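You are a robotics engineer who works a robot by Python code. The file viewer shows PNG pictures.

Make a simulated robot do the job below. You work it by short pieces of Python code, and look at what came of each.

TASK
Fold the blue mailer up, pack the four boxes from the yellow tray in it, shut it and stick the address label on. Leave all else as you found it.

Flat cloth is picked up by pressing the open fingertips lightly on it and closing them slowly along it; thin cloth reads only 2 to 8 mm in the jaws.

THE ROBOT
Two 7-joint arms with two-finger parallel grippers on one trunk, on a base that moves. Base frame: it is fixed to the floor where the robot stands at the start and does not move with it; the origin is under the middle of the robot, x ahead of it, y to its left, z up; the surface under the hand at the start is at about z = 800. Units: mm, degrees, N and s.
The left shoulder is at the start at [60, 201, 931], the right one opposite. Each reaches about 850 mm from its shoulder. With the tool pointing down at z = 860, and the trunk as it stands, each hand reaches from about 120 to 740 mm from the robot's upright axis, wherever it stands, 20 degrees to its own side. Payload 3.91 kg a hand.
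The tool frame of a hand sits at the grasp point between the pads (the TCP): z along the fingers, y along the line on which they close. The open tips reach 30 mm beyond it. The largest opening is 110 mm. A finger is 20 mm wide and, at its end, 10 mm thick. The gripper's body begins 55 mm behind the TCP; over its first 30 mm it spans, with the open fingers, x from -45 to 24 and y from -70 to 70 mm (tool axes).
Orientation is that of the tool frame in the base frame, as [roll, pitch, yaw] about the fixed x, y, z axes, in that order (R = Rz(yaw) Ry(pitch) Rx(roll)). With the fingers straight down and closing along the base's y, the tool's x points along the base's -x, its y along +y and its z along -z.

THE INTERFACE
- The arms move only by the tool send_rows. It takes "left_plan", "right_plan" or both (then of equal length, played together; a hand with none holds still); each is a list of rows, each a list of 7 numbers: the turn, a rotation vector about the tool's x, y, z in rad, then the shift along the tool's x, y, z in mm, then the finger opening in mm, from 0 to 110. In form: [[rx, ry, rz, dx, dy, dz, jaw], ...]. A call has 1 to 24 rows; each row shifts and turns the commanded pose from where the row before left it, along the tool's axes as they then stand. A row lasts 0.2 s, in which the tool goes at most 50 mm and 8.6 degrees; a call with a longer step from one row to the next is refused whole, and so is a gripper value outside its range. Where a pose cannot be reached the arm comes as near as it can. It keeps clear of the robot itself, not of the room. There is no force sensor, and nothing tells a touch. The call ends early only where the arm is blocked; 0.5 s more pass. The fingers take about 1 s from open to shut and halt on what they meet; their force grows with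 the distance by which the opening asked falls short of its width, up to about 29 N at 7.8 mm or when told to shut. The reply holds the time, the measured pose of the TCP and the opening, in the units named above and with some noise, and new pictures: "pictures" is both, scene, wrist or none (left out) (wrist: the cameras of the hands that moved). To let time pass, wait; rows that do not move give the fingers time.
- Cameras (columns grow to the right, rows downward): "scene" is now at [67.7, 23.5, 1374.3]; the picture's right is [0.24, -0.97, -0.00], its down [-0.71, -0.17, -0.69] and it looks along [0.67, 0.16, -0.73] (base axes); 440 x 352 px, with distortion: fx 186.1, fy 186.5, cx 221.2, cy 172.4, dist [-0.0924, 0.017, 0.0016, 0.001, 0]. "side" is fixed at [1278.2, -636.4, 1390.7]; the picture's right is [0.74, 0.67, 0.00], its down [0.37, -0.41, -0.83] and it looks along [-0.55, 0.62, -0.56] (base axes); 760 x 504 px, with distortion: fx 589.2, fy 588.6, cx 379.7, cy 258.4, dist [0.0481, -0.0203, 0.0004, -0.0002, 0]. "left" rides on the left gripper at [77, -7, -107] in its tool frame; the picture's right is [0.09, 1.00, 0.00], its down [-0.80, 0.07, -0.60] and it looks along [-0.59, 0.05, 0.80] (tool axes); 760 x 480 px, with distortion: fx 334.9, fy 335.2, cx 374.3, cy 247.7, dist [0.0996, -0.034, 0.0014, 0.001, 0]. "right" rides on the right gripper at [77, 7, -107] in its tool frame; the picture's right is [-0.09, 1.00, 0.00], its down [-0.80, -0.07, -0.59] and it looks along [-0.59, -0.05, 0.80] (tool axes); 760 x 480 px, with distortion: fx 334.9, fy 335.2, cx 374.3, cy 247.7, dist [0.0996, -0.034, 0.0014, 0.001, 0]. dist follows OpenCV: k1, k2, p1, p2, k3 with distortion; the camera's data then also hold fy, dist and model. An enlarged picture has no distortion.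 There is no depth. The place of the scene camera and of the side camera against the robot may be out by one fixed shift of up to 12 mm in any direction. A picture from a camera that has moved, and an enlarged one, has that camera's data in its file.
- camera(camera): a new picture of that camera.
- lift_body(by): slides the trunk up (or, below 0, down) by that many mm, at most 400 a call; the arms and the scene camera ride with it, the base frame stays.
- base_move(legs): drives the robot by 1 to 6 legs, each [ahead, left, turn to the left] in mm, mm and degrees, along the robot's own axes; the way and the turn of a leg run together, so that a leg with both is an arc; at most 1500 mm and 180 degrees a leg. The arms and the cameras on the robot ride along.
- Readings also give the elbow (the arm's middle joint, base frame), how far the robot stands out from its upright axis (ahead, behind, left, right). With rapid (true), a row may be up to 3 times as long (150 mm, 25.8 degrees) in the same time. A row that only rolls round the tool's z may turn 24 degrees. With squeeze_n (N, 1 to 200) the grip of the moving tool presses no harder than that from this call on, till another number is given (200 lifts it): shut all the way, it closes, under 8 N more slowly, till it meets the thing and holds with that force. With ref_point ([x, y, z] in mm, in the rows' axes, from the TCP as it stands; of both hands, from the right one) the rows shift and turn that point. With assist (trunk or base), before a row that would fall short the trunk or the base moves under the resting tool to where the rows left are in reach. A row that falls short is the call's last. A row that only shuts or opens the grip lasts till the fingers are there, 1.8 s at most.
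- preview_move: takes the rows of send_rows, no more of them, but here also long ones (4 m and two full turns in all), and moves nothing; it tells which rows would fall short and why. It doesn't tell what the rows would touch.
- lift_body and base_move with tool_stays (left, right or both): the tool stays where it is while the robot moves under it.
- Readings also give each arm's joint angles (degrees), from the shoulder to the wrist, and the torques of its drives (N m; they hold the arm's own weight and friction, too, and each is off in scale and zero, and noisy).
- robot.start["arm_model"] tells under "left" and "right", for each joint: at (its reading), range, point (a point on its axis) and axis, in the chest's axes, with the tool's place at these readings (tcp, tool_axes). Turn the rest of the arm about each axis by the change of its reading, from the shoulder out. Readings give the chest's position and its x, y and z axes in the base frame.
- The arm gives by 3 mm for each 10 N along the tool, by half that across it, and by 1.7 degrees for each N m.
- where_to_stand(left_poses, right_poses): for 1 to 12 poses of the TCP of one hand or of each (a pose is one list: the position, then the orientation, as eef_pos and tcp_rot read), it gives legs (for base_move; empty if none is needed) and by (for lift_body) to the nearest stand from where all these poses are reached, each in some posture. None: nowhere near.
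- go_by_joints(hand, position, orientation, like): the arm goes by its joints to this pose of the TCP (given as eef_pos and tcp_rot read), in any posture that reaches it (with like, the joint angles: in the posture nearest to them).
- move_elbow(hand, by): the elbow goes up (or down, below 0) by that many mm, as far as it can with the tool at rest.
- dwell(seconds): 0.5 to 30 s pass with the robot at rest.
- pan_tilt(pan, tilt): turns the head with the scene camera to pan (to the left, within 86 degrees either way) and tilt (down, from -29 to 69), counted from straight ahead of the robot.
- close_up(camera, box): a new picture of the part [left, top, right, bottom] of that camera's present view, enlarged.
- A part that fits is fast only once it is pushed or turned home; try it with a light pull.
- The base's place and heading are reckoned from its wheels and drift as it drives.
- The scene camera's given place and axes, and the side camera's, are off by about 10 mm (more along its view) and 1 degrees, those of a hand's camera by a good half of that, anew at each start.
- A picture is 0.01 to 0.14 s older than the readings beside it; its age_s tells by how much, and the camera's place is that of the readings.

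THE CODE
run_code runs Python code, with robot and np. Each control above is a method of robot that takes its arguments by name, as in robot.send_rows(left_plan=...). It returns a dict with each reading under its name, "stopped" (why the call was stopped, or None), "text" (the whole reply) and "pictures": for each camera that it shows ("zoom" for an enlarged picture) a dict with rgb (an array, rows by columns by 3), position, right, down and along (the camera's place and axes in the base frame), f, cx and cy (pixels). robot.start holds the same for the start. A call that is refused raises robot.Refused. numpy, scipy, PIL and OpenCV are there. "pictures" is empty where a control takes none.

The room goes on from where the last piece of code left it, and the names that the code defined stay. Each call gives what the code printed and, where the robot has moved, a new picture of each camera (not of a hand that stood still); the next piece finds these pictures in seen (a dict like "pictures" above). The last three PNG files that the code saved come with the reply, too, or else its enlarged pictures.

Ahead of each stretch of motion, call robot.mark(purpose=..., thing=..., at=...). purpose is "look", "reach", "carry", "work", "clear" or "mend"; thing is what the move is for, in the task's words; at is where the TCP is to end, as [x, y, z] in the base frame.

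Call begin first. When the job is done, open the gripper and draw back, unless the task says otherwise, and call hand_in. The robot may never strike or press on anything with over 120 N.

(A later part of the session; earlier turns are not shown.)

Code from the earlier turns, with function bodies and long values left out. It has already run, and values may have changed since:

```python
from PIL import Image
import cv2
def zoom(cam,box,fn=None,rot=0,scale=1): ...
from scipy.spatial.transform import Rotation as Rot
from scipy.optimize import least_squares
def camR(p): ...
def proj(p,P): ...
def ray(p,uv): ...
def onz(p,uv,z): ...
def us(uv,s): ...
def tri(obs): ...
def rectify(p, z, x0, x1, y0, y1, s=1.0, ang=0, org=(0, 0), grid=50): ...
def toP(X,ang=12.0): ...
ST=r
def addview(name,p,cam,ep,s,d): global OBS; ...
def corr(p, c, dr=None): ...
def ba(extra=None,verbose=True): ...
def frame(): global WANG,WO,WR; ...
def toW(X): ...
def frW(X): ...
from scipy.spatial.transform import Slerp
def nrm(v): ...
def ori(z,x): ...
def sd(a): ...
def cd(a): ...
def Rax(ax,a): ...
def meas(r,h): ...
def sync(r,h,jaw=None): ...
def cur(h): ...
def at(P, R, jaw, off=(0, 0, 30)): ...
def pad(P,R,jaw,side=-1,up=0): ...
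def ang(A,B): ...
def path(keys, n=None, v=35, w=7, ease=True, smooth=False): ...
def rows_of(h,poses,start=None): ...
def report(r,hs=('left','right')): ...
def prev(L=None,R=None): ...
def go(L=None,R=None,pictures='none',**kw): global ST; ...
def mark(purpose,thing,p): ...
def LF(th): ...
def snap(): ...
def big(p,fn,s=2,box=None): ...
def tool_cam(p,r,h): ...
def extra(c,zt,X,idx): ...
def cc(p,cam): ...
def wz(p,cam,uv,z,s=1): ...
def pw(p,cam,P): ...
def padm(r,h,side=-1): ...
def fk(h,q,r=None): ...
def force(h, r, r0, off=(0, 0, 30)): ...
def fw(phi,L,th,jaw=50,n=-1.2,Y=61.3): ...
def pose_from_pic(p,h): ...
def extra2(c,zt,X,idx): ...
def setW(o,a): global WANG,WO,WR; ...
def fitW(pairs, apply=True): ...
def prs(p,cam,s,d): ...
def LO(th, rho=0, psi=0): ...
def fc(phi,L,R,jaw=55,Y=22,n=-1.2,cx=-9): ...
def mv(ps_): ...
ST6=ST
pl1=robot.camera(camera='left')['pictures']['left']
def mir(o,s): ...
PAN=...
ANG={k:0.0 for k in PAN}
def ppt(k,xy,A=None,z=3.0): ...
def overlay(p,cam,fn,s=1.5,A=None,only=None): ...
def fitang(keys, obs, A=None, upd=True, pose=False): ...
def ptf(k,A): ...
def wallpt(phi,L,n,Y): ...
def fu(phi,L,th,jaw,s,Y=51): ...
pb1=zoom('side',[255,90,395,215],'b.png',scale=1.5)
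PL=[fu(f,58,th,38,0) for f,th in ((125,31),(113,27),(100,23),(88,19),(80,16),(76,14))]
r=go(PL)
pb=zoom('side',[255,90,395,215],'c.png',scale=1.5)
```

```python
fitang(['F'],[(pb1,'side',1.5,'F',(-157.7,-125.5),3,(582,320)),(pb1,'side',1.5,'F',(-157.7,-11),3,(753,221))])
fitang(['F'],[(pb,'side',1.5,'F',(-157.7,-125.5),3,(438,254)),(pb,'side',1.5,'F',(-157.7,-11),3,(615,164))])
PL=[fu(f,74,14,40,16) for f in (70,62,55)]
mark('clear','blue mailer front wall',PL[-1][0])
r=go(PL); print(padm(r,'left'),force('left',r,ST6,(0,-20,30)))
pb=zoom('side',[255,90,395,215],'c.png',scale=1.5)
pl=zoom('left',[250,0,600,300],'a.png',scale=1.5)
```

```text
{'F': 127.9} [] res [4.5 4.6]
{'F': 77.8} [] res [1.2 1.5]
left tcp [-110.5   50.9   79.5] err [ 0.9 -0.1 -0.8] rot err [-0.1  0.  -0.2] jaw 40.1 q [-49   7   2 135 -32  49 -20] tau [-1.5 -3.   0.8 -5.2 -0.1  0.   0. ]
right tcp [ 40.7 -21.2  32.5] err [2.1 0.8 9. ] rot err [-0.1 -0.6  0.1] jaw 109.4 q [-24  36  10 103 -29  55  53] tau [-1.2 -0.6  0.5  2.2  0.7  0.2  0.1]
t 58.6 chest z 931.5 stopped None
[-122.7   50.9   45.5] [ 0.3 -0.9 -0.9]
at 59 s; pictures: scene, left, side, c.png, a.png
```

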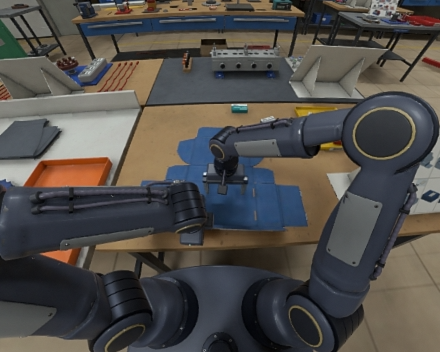

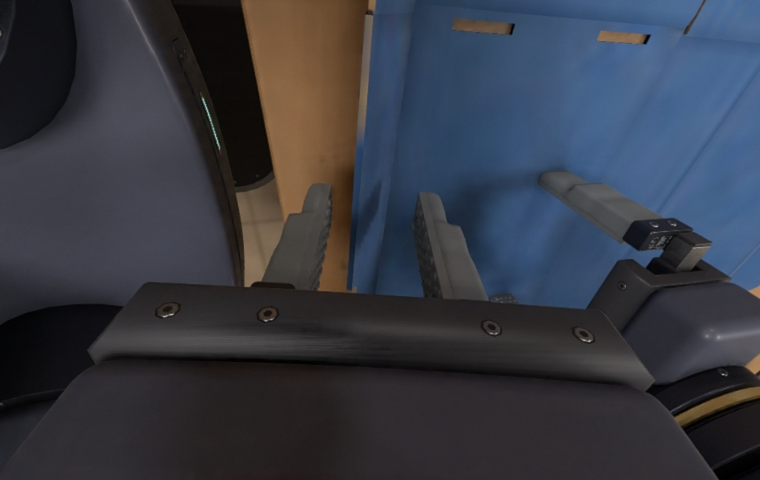

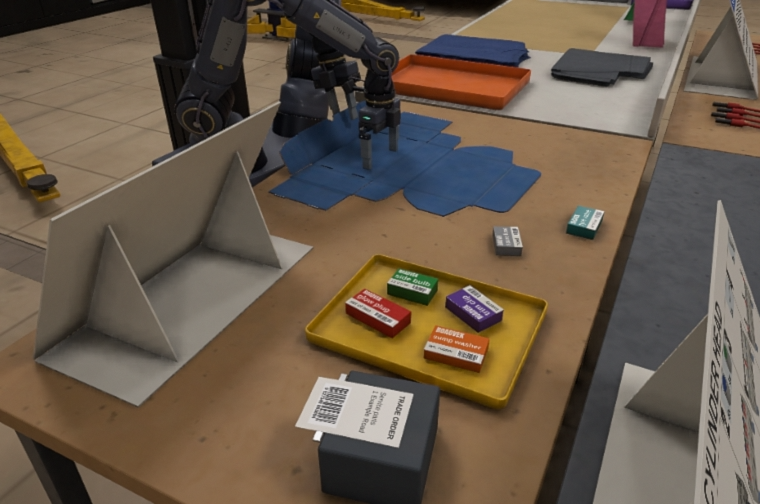

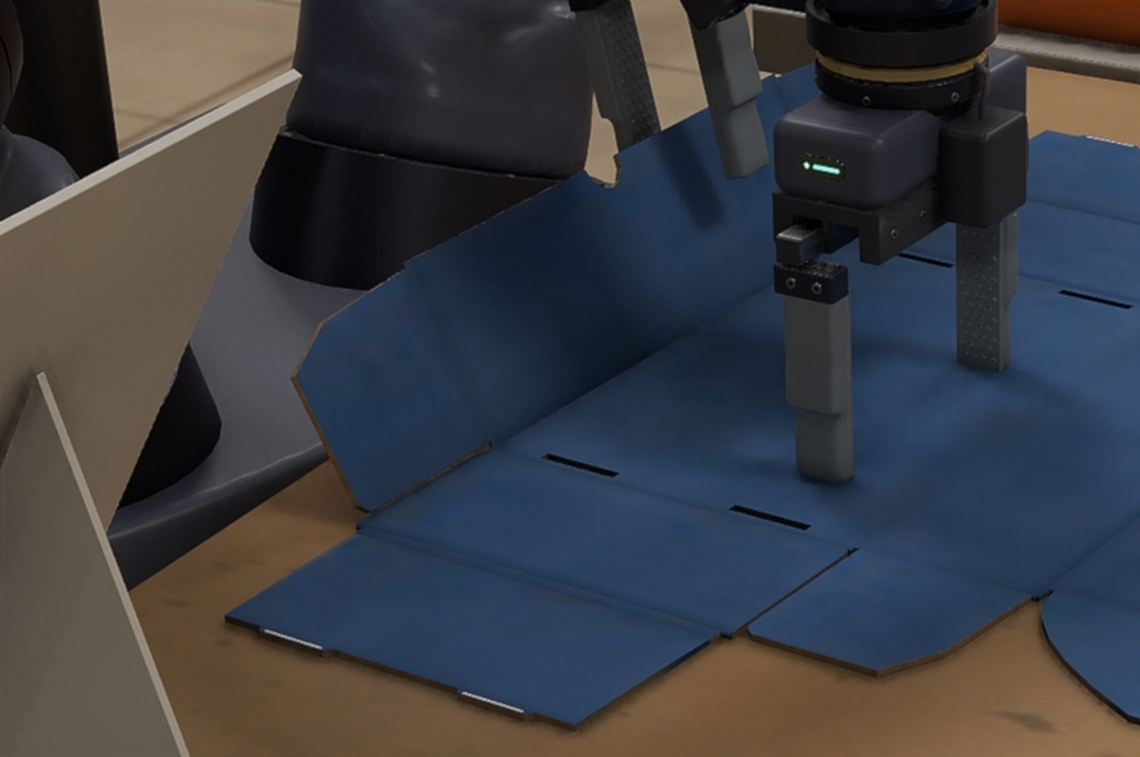

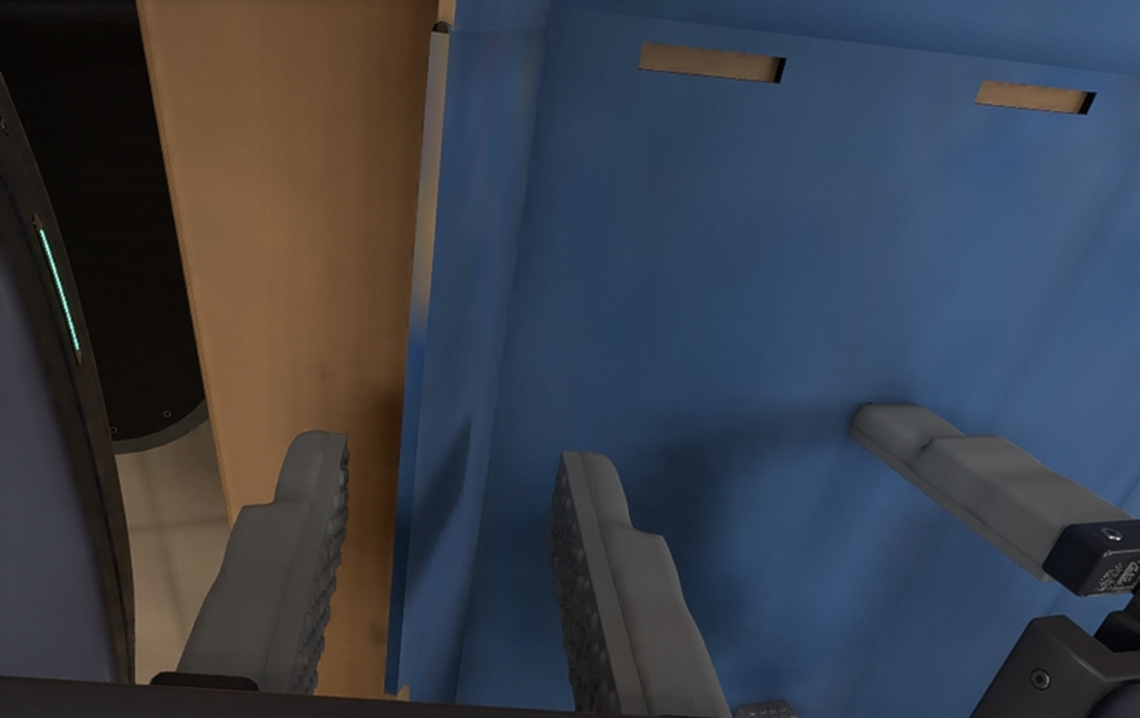

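```python
fitang(['F'],[(pb,'side',1.5,'F',(-157.7,-125.5),3,(406,264)),(pb,'side',1.5,'F',(-157.7,-11),3,(585,171))])
PL=[fu(66,74,15,40,16)]+[fu(f,L,th,j,0) for f,L,th,j in ((78,57,17,38),(95,57,21,36),(112,56,25,34),(127,55,28,32),(140,54,30,30),(151,53,31,30),(160,52,32,30),(166,52,32,30),(169,52,32,30))]
prev(PL)
mark('work','blue mailer front wall',PL[-1][0])
r=go(PL); print(padm(r,'left'),force('left',r,ST6,(0,-20,30)))
pb1=zoom('side',[255,90,395,215],'b.png',scale=1.5)
pl1=zoom('left',[250,0,600,300],'a.png',scale=1.5)
```

```text
{'F': 65.2} [] res [1.9 2.8]
preview 10 every row is in reach
left tcp [-36.   51.1  58.8] err [-0.8  0.1  9.5] rot err [-0.1 -0.2 -0.3] jaw 27.7 q [-54  16  -9 137 -68  35   8] tau [ 0.1  4.   0.1  2.8  1.3 -1.6  0.1]
right tcp [ 40.6 -21.2  32.5] err [2.  0.8 9. ] rot err [-0.1 -0.8  0.3] jaw 109.4 q [-24  36  10 103 -29  55  53] tau [-1.9 -0.5  1.   2.9  1.1  0.5  0.1]
t 61.1 chest z 930.8 stopped None
[-31.7  51.   26. ] [  1.5  -5.7 -31.1]
at 62 s; pictures: scene, left, side, b.png, a.png
```

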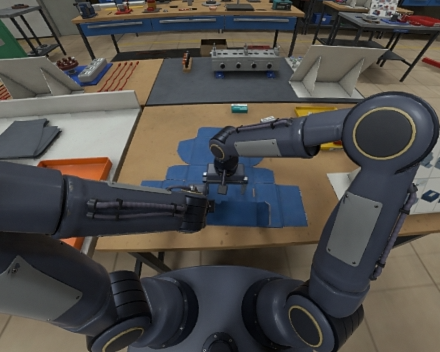

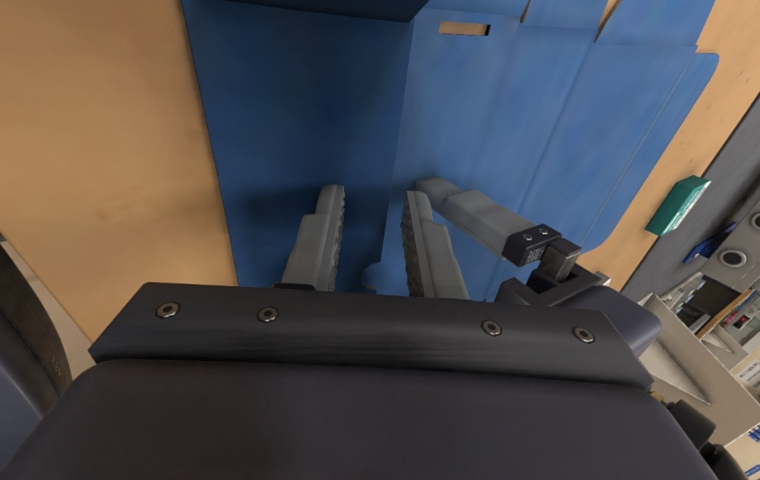

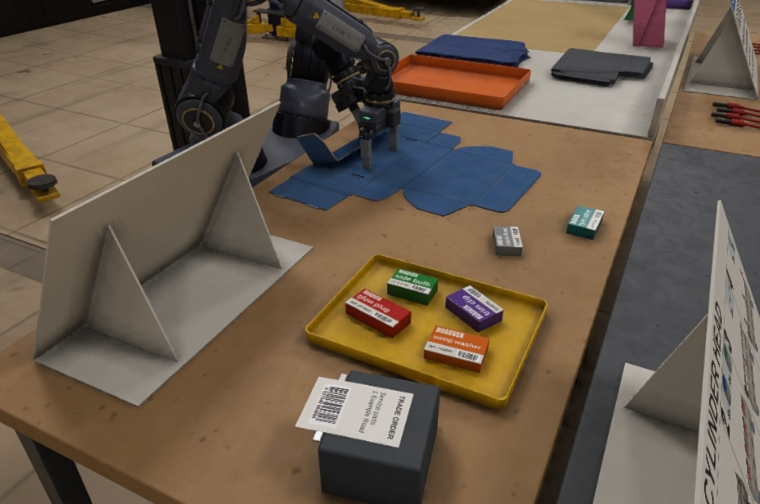

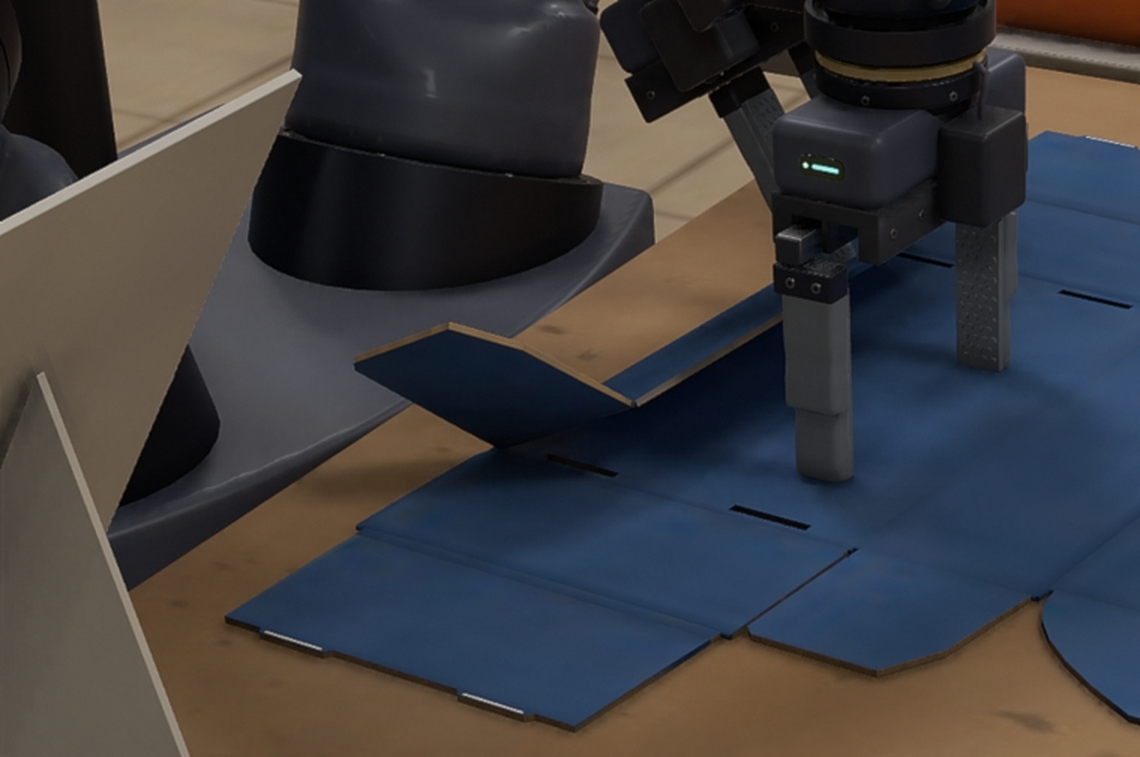

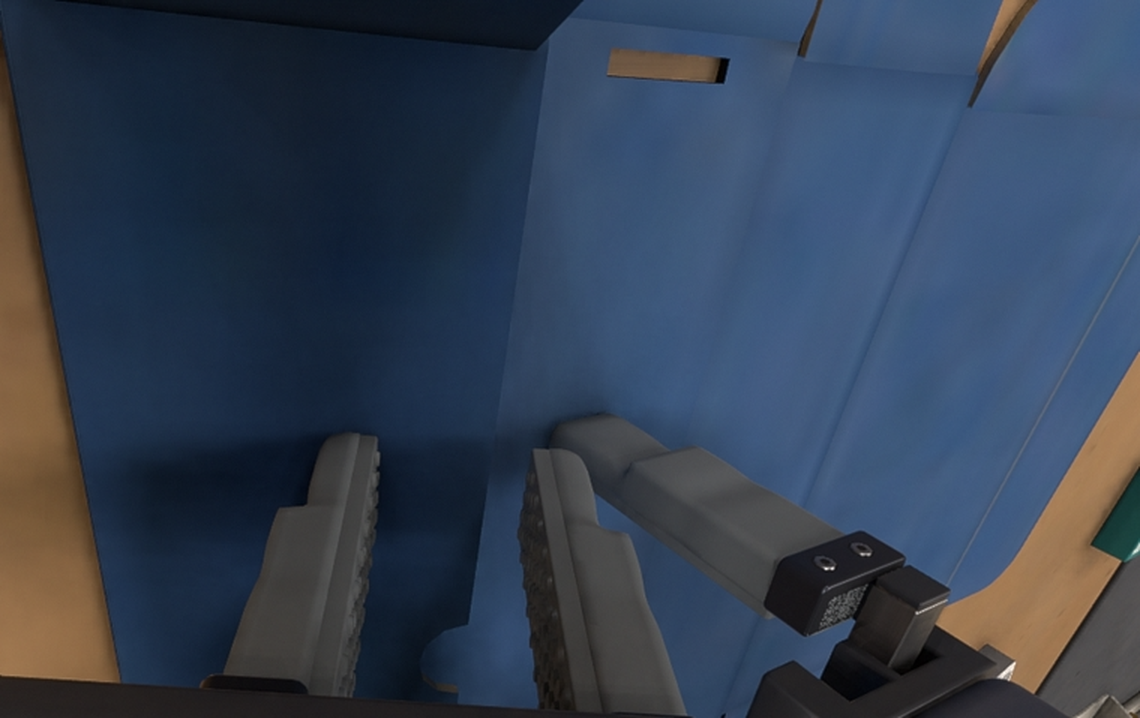

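```python
ANG['F']=155; ANG['eFR']=-45
fitang(['F','eFR'],[(pb1,'side',1.5,'F',(-157.7,-125.5),3,(637,406)),(pb1,'side',1.5,'eFR',(-140,-202),3,(450,330)),(pb1,'side',1.5,'eFR',(-152.2,-177.3),3,(521,350))])
PL=[fu(f,L,th,j,0) for f,L,th,j in ((158,53,32,30),(146,54,30,32),(130,55,27,36),(112,56,23,40),(95,58,19,44),(82,60,16,46))]+[fu(70,74,14,48,16)]
mark('clear','blue mailer front wall',PL[-1][0])
r=go(PL); print(padm(r,'left'),force('left',r,ST6,(0,-20,30)))
pb=zoom('side',[255,90,395,215],'c.png',scale=1.5)
pl=zoom('left',[250,0,600,300],'a.png',scale=1.5)
```

```text
{'F': 155.4, 'eFR': -45.1} [] res [4.5 0.9 1. ]
left tcp [-88.8  52.   89.6] err [ 1.9  1.  -1.3] rot err [-0.1 -0.1 -0.3] jaw 47.8 q [-49   7  -1 131 -31  50 -24] tau [-1.4 -3.9  0.8 -5.3 -0.2  0.   0. ]
right tcp [ 40.7 -21.2  32.5] err [2.1 0.8 9. ] rot err [ 0.  -0.6  0.3] jaw 109.4 q [-24  36  10 103 -29  55  53] tau [-1.4 -0.7  0.5  2.   0.7  0.2  0.2]
t 63.5 chest z 929.9 stopped None
[-104.7   52.1   54.7] [-0.  -0.4  1.4]
at 64 s; pictures: scene, left, side, c.png, a.png
```

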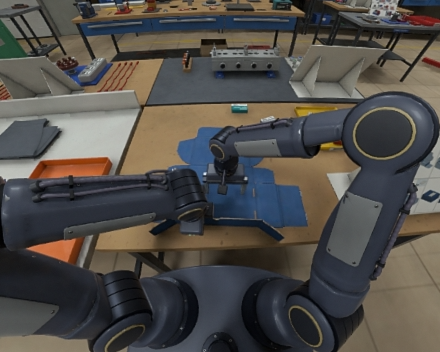

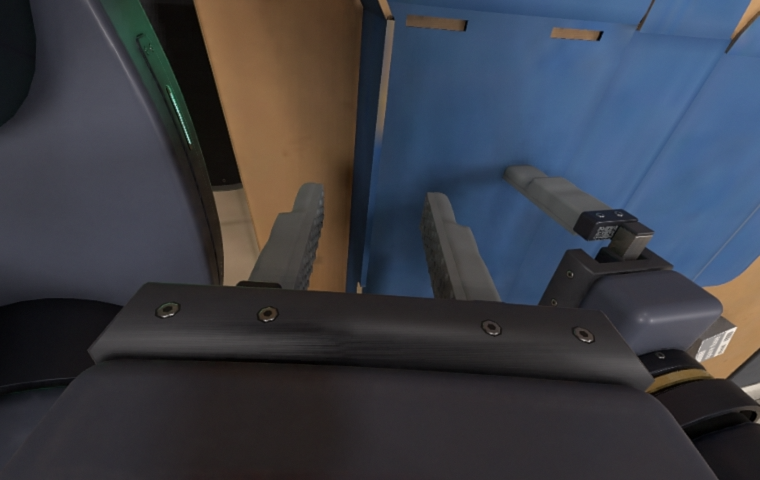

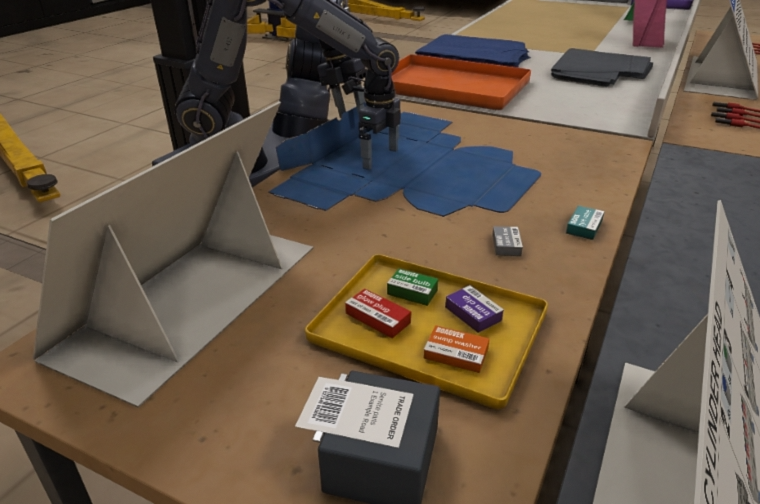

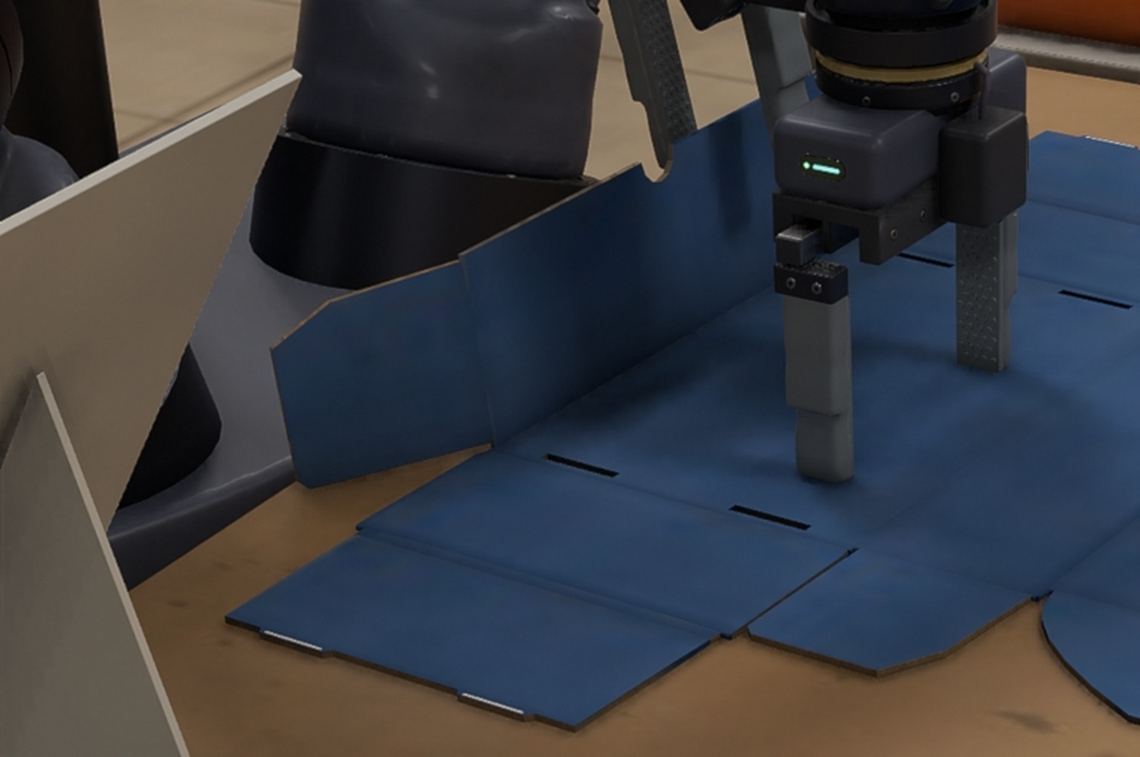

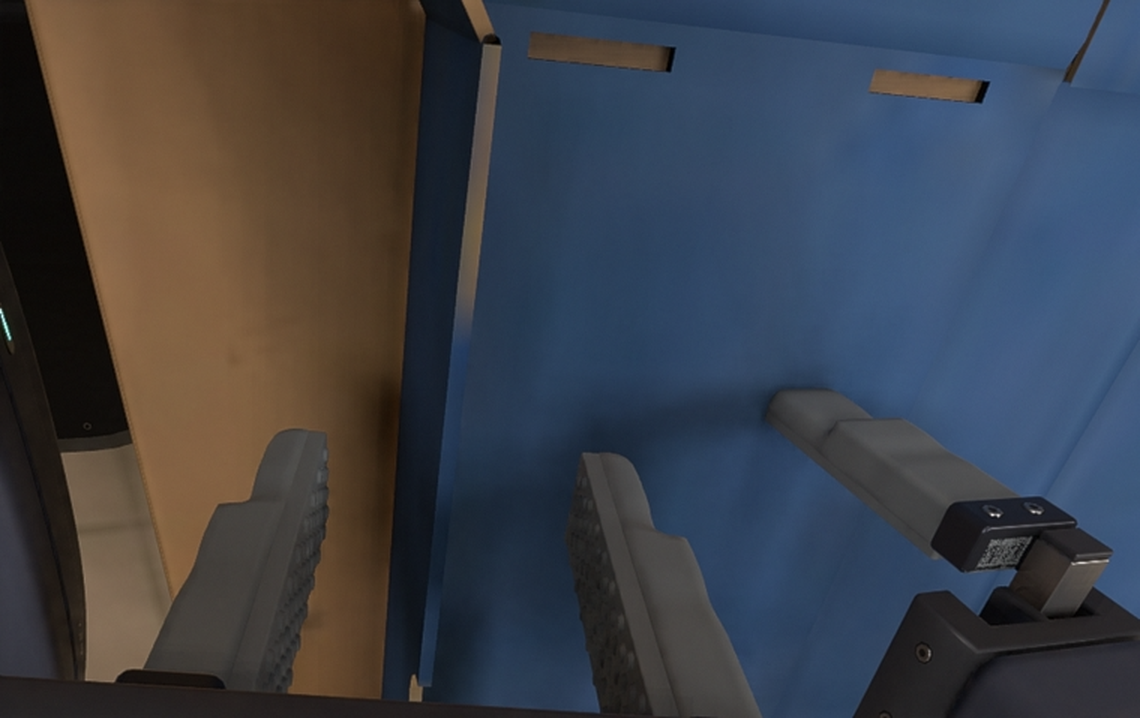

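```python
ANG['F']=85; ANG['eFR']=-30; ANG['eFL']=-30
fitang(['F','eFR'],[(pb,'side',1.5,'F',(-157.7,-125.5),3,(463,256)),(pb,'side',1.5,'F',(-157.7,-11),3,(640,163)),(pb,'side',1.5,'eFR',(-140,-202),3,(272,349)),(pb,'side',1.5,'eFR',(-152.2,-177.3),3,(329,302)),(pb,'side',1.5,'eFR',(-87,-202),3,(297,482)),
 (pb,'side',1.5,'iR',(-75.4,-286.2),3,(225,616)),(pb,'side',1.5,'iR',(75.4,-286.2),3,(574,724)),(pb,'side',1.5,'base',(-59.9,-121.4),3,(546,457)),(pb,'side',1.5,'base',(59.9,-121.4),3,(808,527)),(pb,'side',1.5,'base',(59.9,121.4),3,(1131,306)),
 (pl,'left',1.5,'base',(-59.9,121.4),3,(529,45)),(pl,'left',1.5,'base',(59.9,121.4),3,(987,93)),(pl,'left',1.5,'F',(-157.7,125.5),3,(501,45)),(pl,'left',1.5,'F',(-157.7,11),3,(434,686))],pose=True)
overlay(zoom('side',[255,90,555,230]),'side','a.png',2)
overlay(zoom('scene',[120,110,320,260]),'scene','b.png',3)
pz=zoom('side',[290,150,350,190],'c.png',scale=1.5)
```

```text
{'F': 85.0, 'eFR': -31.7} [ 2.6 -0.3 -0.8] res [0.9 0.5 0.8 1.5 1.  0.5 1.8 1.7 1.  1.2 0.9 0.8 2.  3.7]
at 64 s; pictures: a.png, b.png, c.png
```

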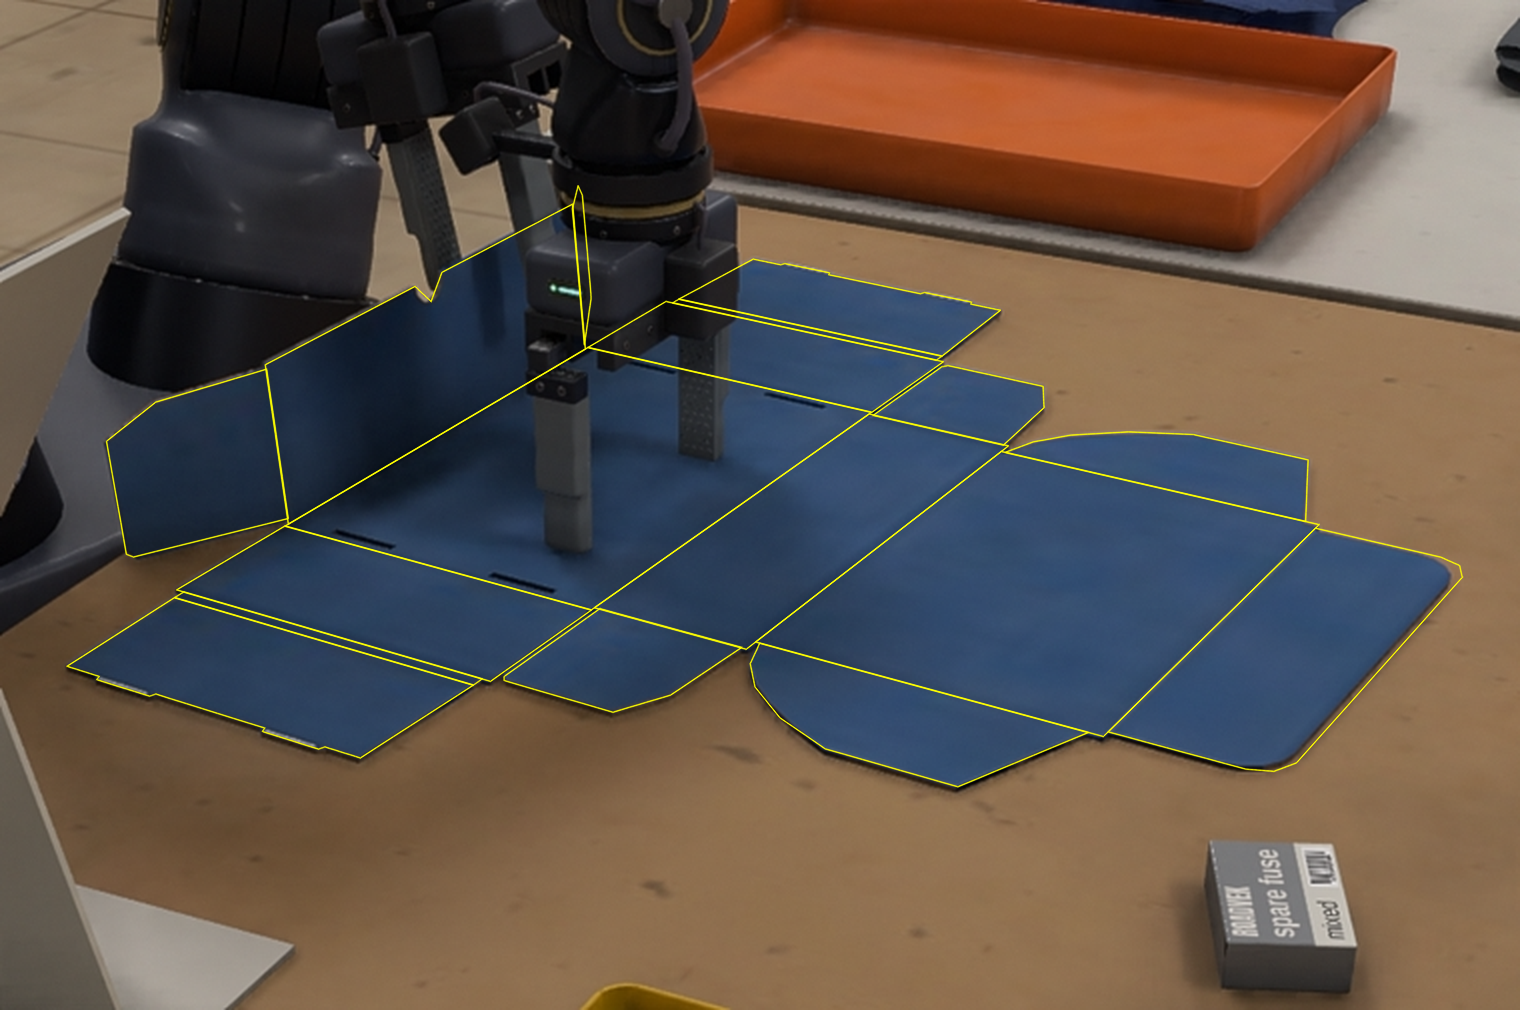

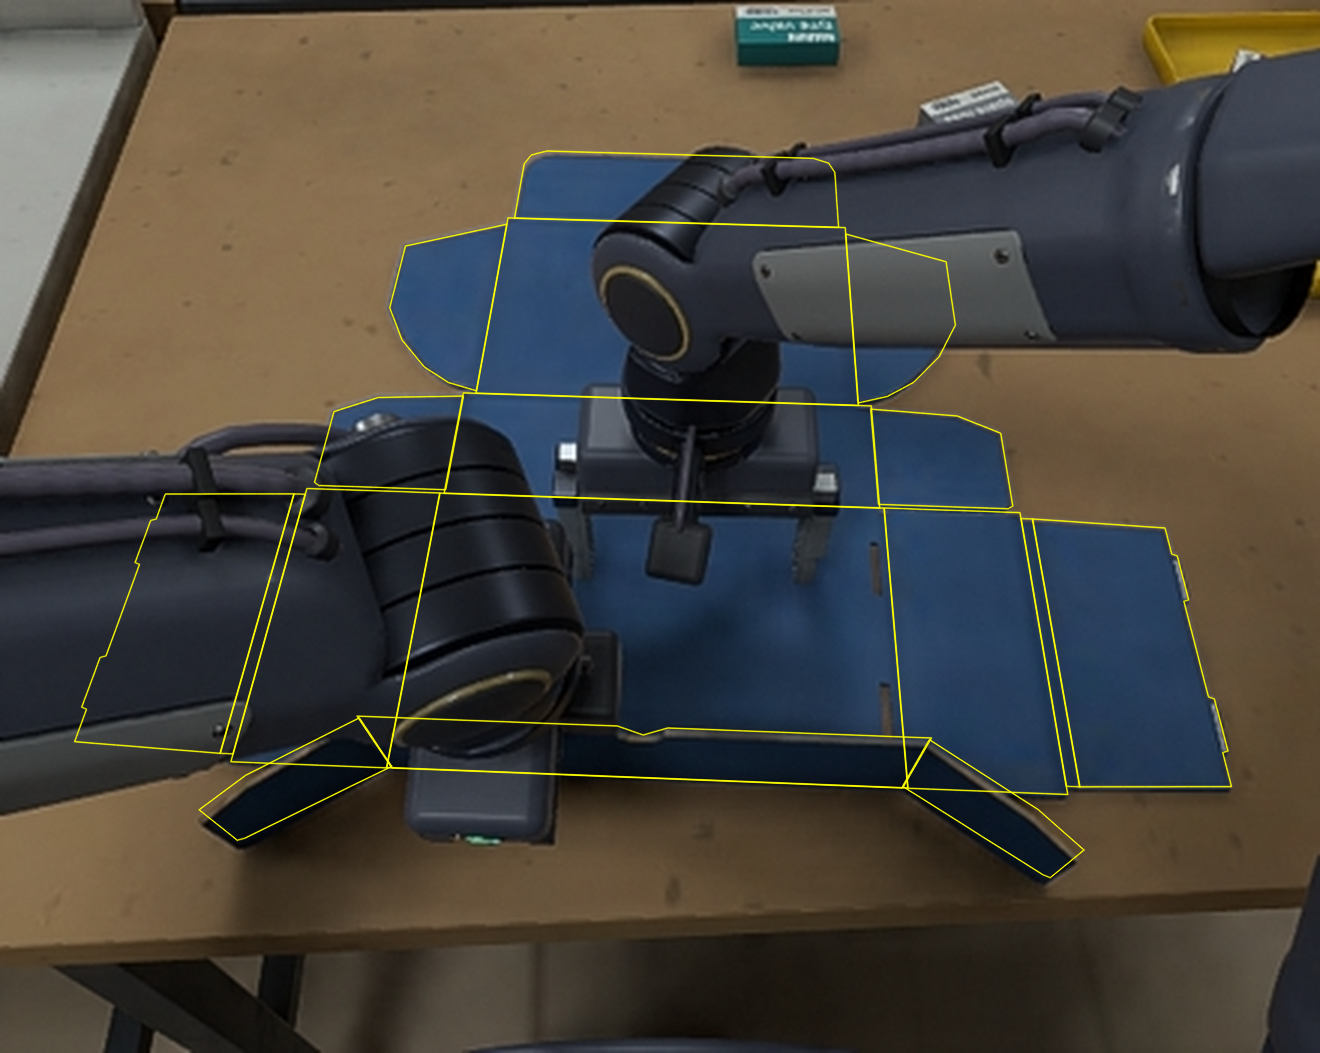

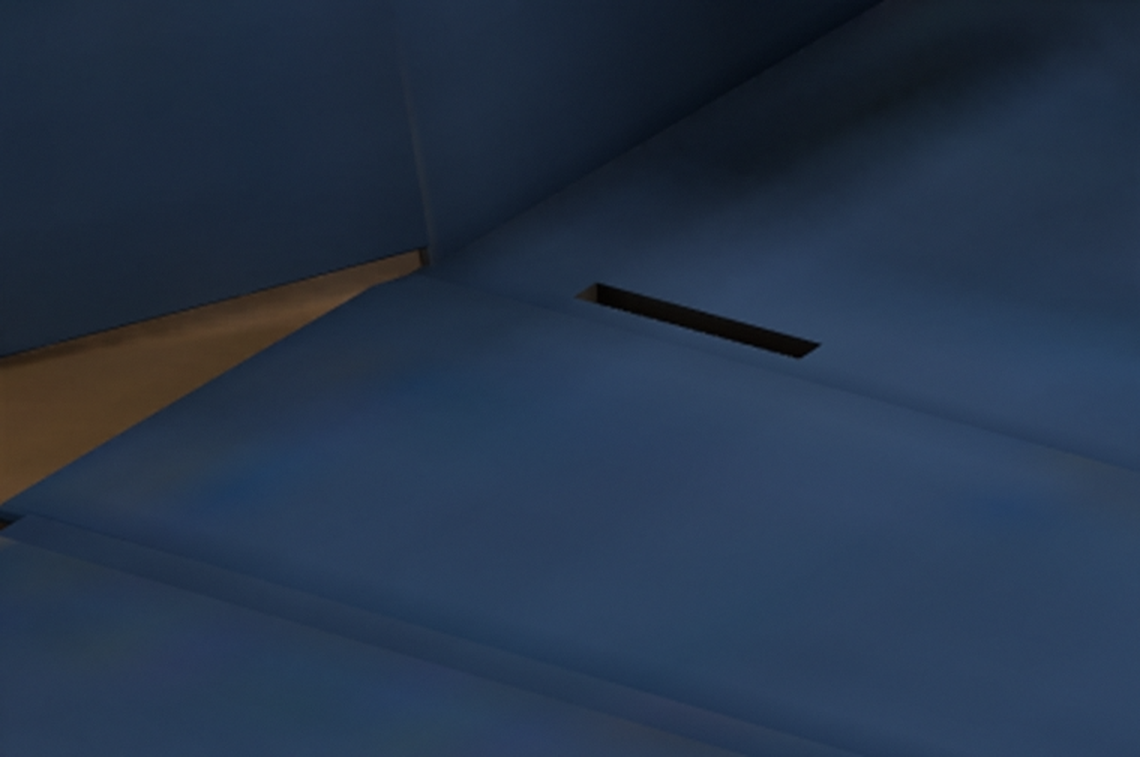

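```python
for k,o in (('tuck',[(317.5,-113),(372,-113),(383,-108),(388,-96),(388,96),(383,108),(372,113),(317.5,113)]),): PAN[k]=PAN[k][:3]+(o,)
sync(ST,'left',48)
ROD=ori((0,-cd(40),-sd(40)),(-1,0,0))
pL=cur('left')
l1=(pL[0]+[0,8,48],pL[1],48)
Rm=Slerp([0,1],Rot.from_matrix([pL[1],ROD]))(0.5).as_matrix()
l2=at((70,200,125),Rm,15); l3=at((256,222,30),ROD,0)
PL=path([pL,l1,l2,l3],n=22,smooth=True)
RP=ori((cd(85),0,-sd(85)),(0,-1,0))
pR=cur('right'); 
r1=(pR[0]+[0,0,45],pR[1],100)
r2=at(wallpt(85,100,-1.5,60),RP,45); r3=at(wallpt(85,90,-1.5,85),RP,36)
r1b=at((-10,0,98),Slerp([0,1],Rot.from_matrix([pR[1],RP]))(0.45).as_matrix(),70)
PR=[pR]*4+path([pR,r1,r1b,r2,r3],n=20,smooth=True)
prev(PL,PR)
for i in range(0,24,3): print(i,PL[min(i,21)][0],PR[i][0])
```

```text
preview 24 every row is in reach
0 [-92.1  52.5 105.2] [ 36.3 -21.2  23.5]
3 [-83.6  76.5 143. ] [ 36.3 -21.2  23.5]
6 [-34.5 133.1 149.5] [ 35.4 -20.9  78.7]
9 [ 33.1 190.7 152.3] [ 18.7 -13.7 111.2]
12 [ 92.5 217.7 150.7] [ -7.   -1.6 127.2]
15 [149.3 232.5 128.5] [-37.1  10.8 130.1]
18 [208.2 242.3  88.2] [-74.   27.5 131.7]
21 [256.  245.   49.3] [-95.   55.2 132.4]
at 64 s; pictures: scene, side
```

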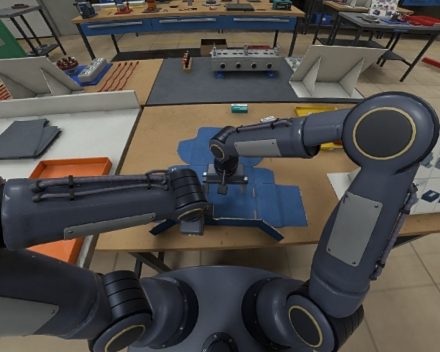

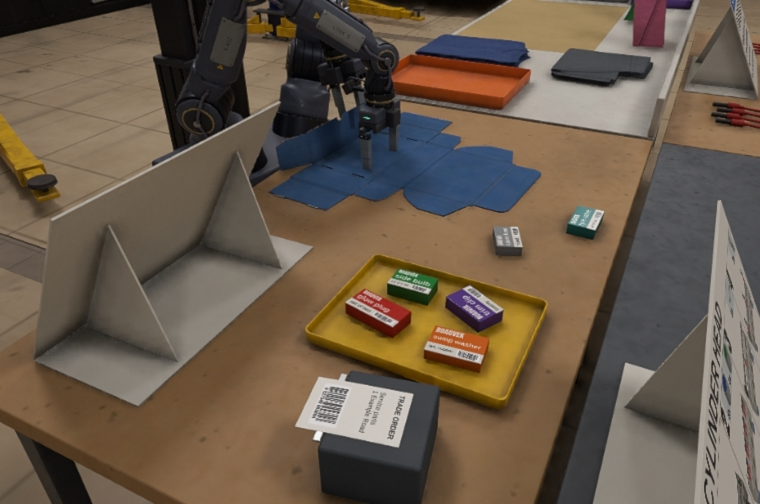

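```python
mark('reach','blue mailer back wall',l3[0])
r=go(PL,PR)
pr=robot.camera(camera='right')['pictures']['right']; overlay(pr,'right','a.png',1.5)
pl=robot.camera(camera='left')['pictures']['left']; overlay(pl,'left','b.png',1.5)
```

```text
left tcp [255.9 245.9  47.4] err [-0.1  0.9 -1.9] rot err [-0.   0.3  0.2] jaw 0.1 q [ 10  61 -20  40  44  94 -25] tau [ -6.8 -19.4   0.6  -5.6   0.8   0.4   0.1]
right tcp [-96.   84.3 120.1] err [-1.6 -0.7 -2.3] rot err [-0.1  0.1  0.1] jaw 35.6 q [-34  34  35 103 -34  70  -3] tau [-2.1 -9.3  3.  -5.4 -0.1  0.   0.2]
t 69.2 chest z 930.9 stopped None
at 69 s; pictures: scene, right, left, side, a.png, b.png
```

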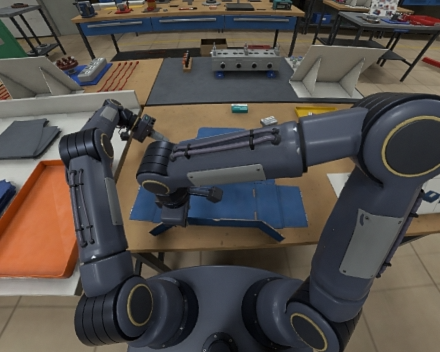

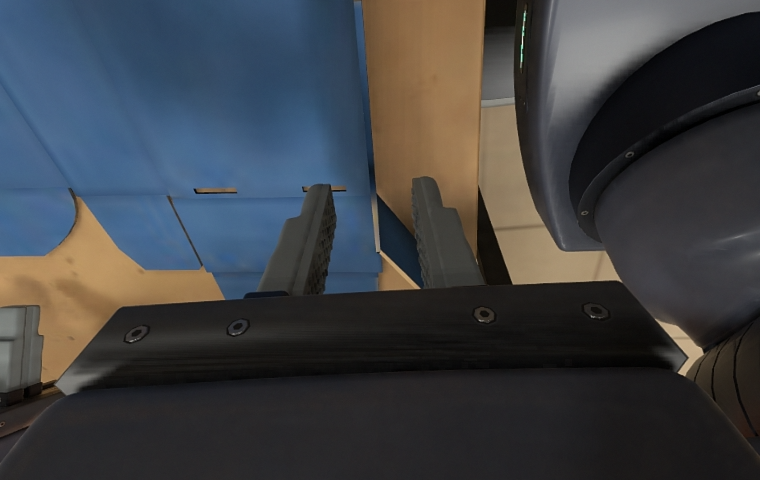

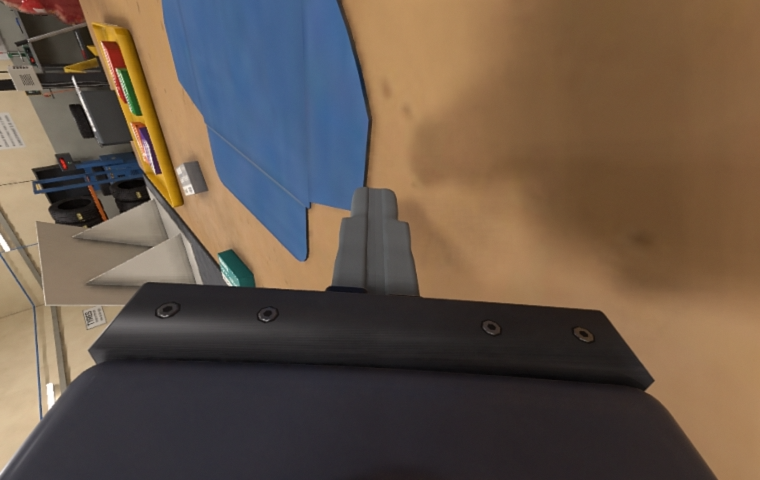

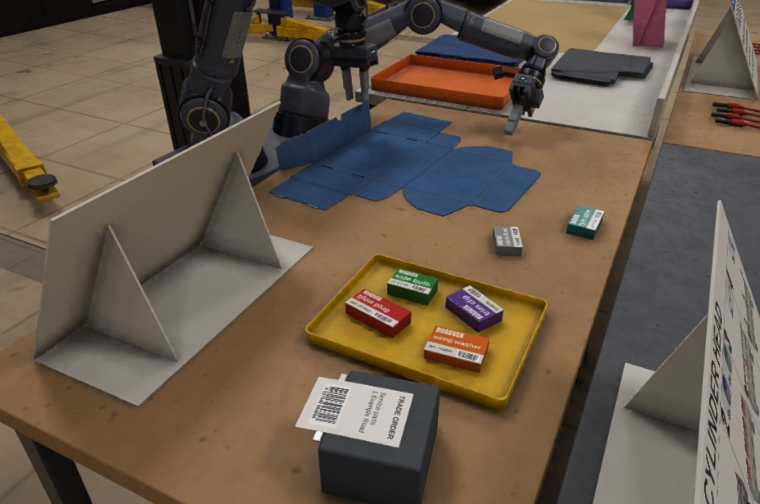

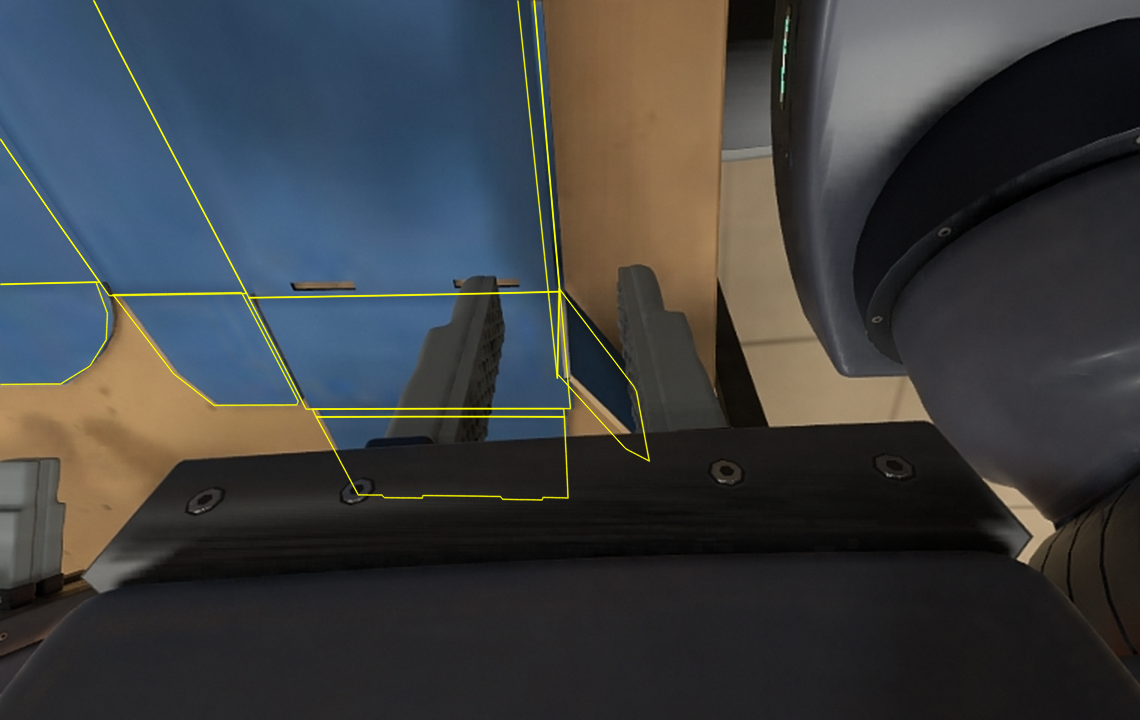

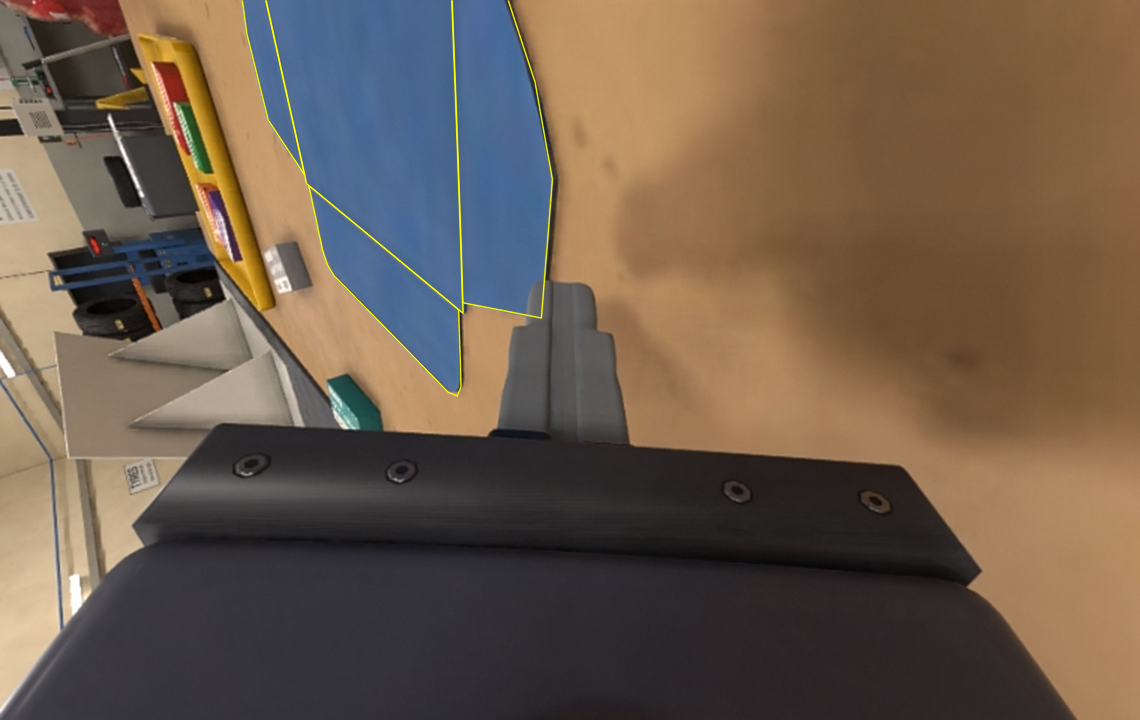

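```python
sync(ST,'right',36); sync(ST,'left',0)
g=at(wallpt(85,32,-1.5,85)+[-1.0,0,0],RP,30)
l4=at((256,203,11),ROD,0)
mark('reach','blue mailer front wall',g[0])
r=go(path([cur('left'),l4],n=4),path([cur('right'),g],n=4)+[(g[0],g[1],0.0)],squeeze_n=200)
gR=cur('right'); print(gR[0])
Aax=np.array([75,-289,0.]); uax=nrm([310,186,0])
def tilt(ps_,t): Qt=Rax(uax,t); return (Qt@(ps_[0]-Aax)+Aax,Qt@ps_[1],ps_[2])
PR=[tilt(gR,t) for t in (0.7,2.2,4,5.8,7.5,8.6,9)]
prev(None,PR)
mark('work','blue mailer',PR[-1][0])
r=go(None,PR)
pl=robot.camera(camera='left')['pictures']['left']
pb=zoom('side',[255,70,555,230],'a.png',2)
```

```text
left tcp [255.2 225.2  31.7] err [-0.8 -0.8  1.4] rot err [-0.1 -0.1 -0.3] jaw 0.1 q [  8  61 -20  44  44  90 -27] tau [ -7.  -19.3   0.8  -5.2   0.7   0.4   0. ]
right tcp [-90.9  84.8  64.1] err [-0.5 -0.2 -0.5] rot err [ 0.2 -0.2  0.1] jaw 2.7 q [-34  39  32 108 -39  61   0] tau [-2.9 -9.3  2.9 -5.1 -0.1  0.1  0.1]
t 71.7 chest z 930.9 stopped None
[-90.4  85.   64.6]
preview 7 every row is in reach
left tcp [255.3 225.1  31.7] err [-0.7 -0.9  1.4] rot err [-0.1 -0.1 -0.4] jaw 0.1 q [  8  61 -20  44  44  90 -27] tau [ -6.7 -19.2   0.8  -5.5   0.8   0.5   0.1]
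right tcp [-83.3  71.1 128.7] err [-0.7 -1.   1.4] rot err [-0.1 -0.3  0.2] jaw 2.7 q [-25  30  38 106 -28  64 -12] tau [-2.7 -8.3  3.1 -6.2 -0.  -0.1  0.1]
t 73.4 chest z 930.9 stopped None
at 73 s; pictures: scene, right, left, side, a.png
```

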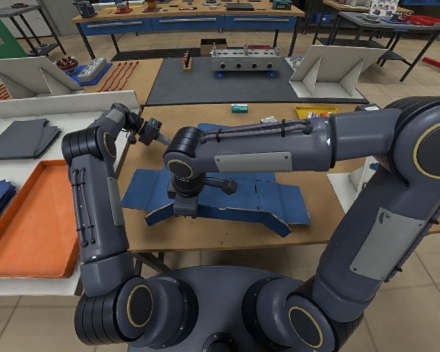

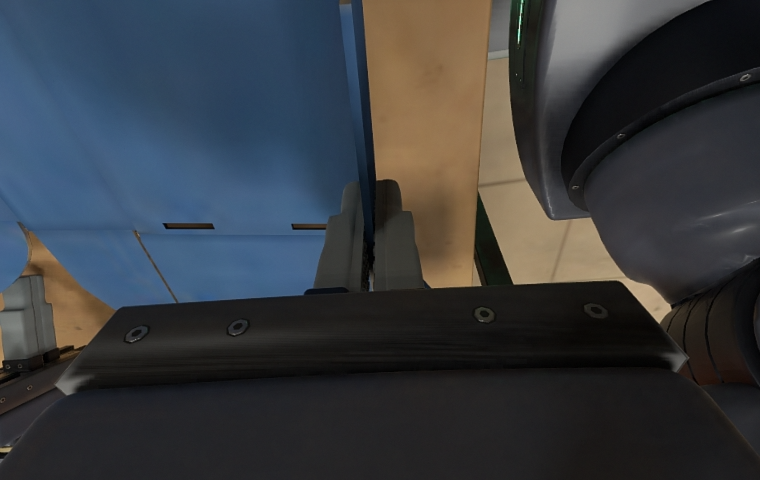

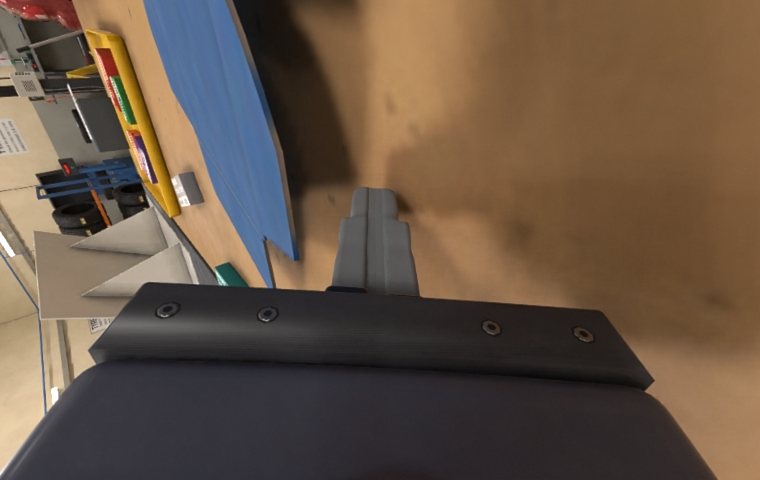

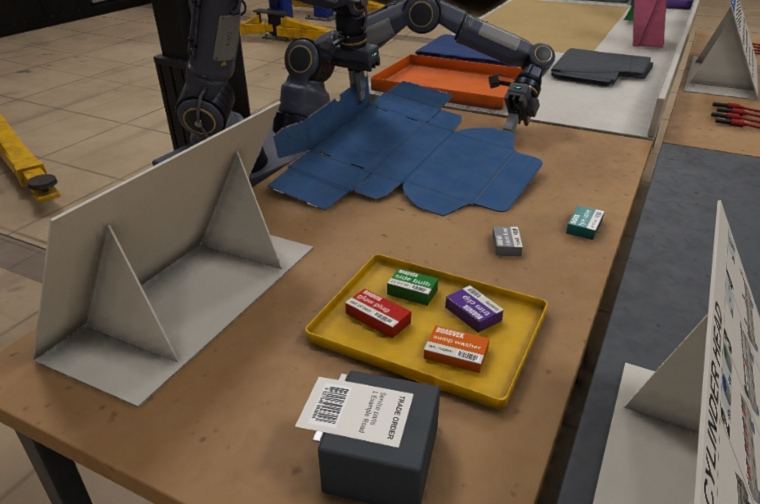

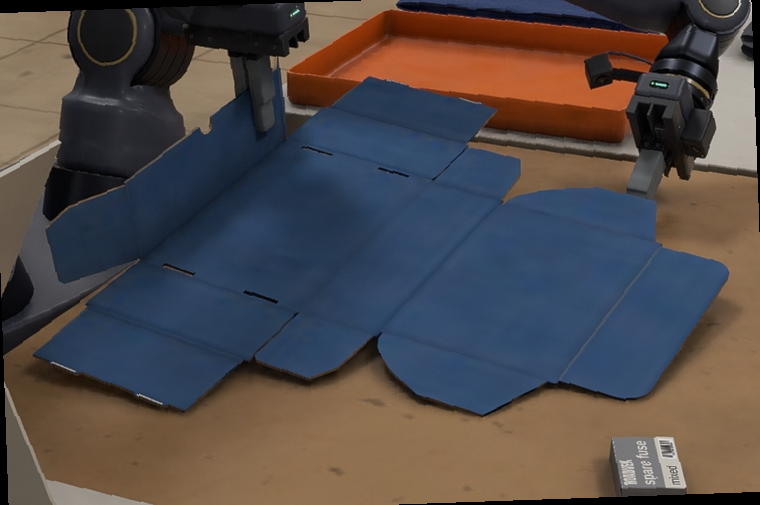

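```python
def triW(obs):
    X,e=tri([(cc(p,c),us(uv,s)) for p,c,s,uv in obs]); return toW(X),np.round(e,1)
pb=zoom('side',[440,95,560,175],'a.png',scale=1.5)
pl=zoom('left',[200,100,440,290],'b.png',scale=1.5)
```

```text
at 73 s; pictures: a.png, b.png
```

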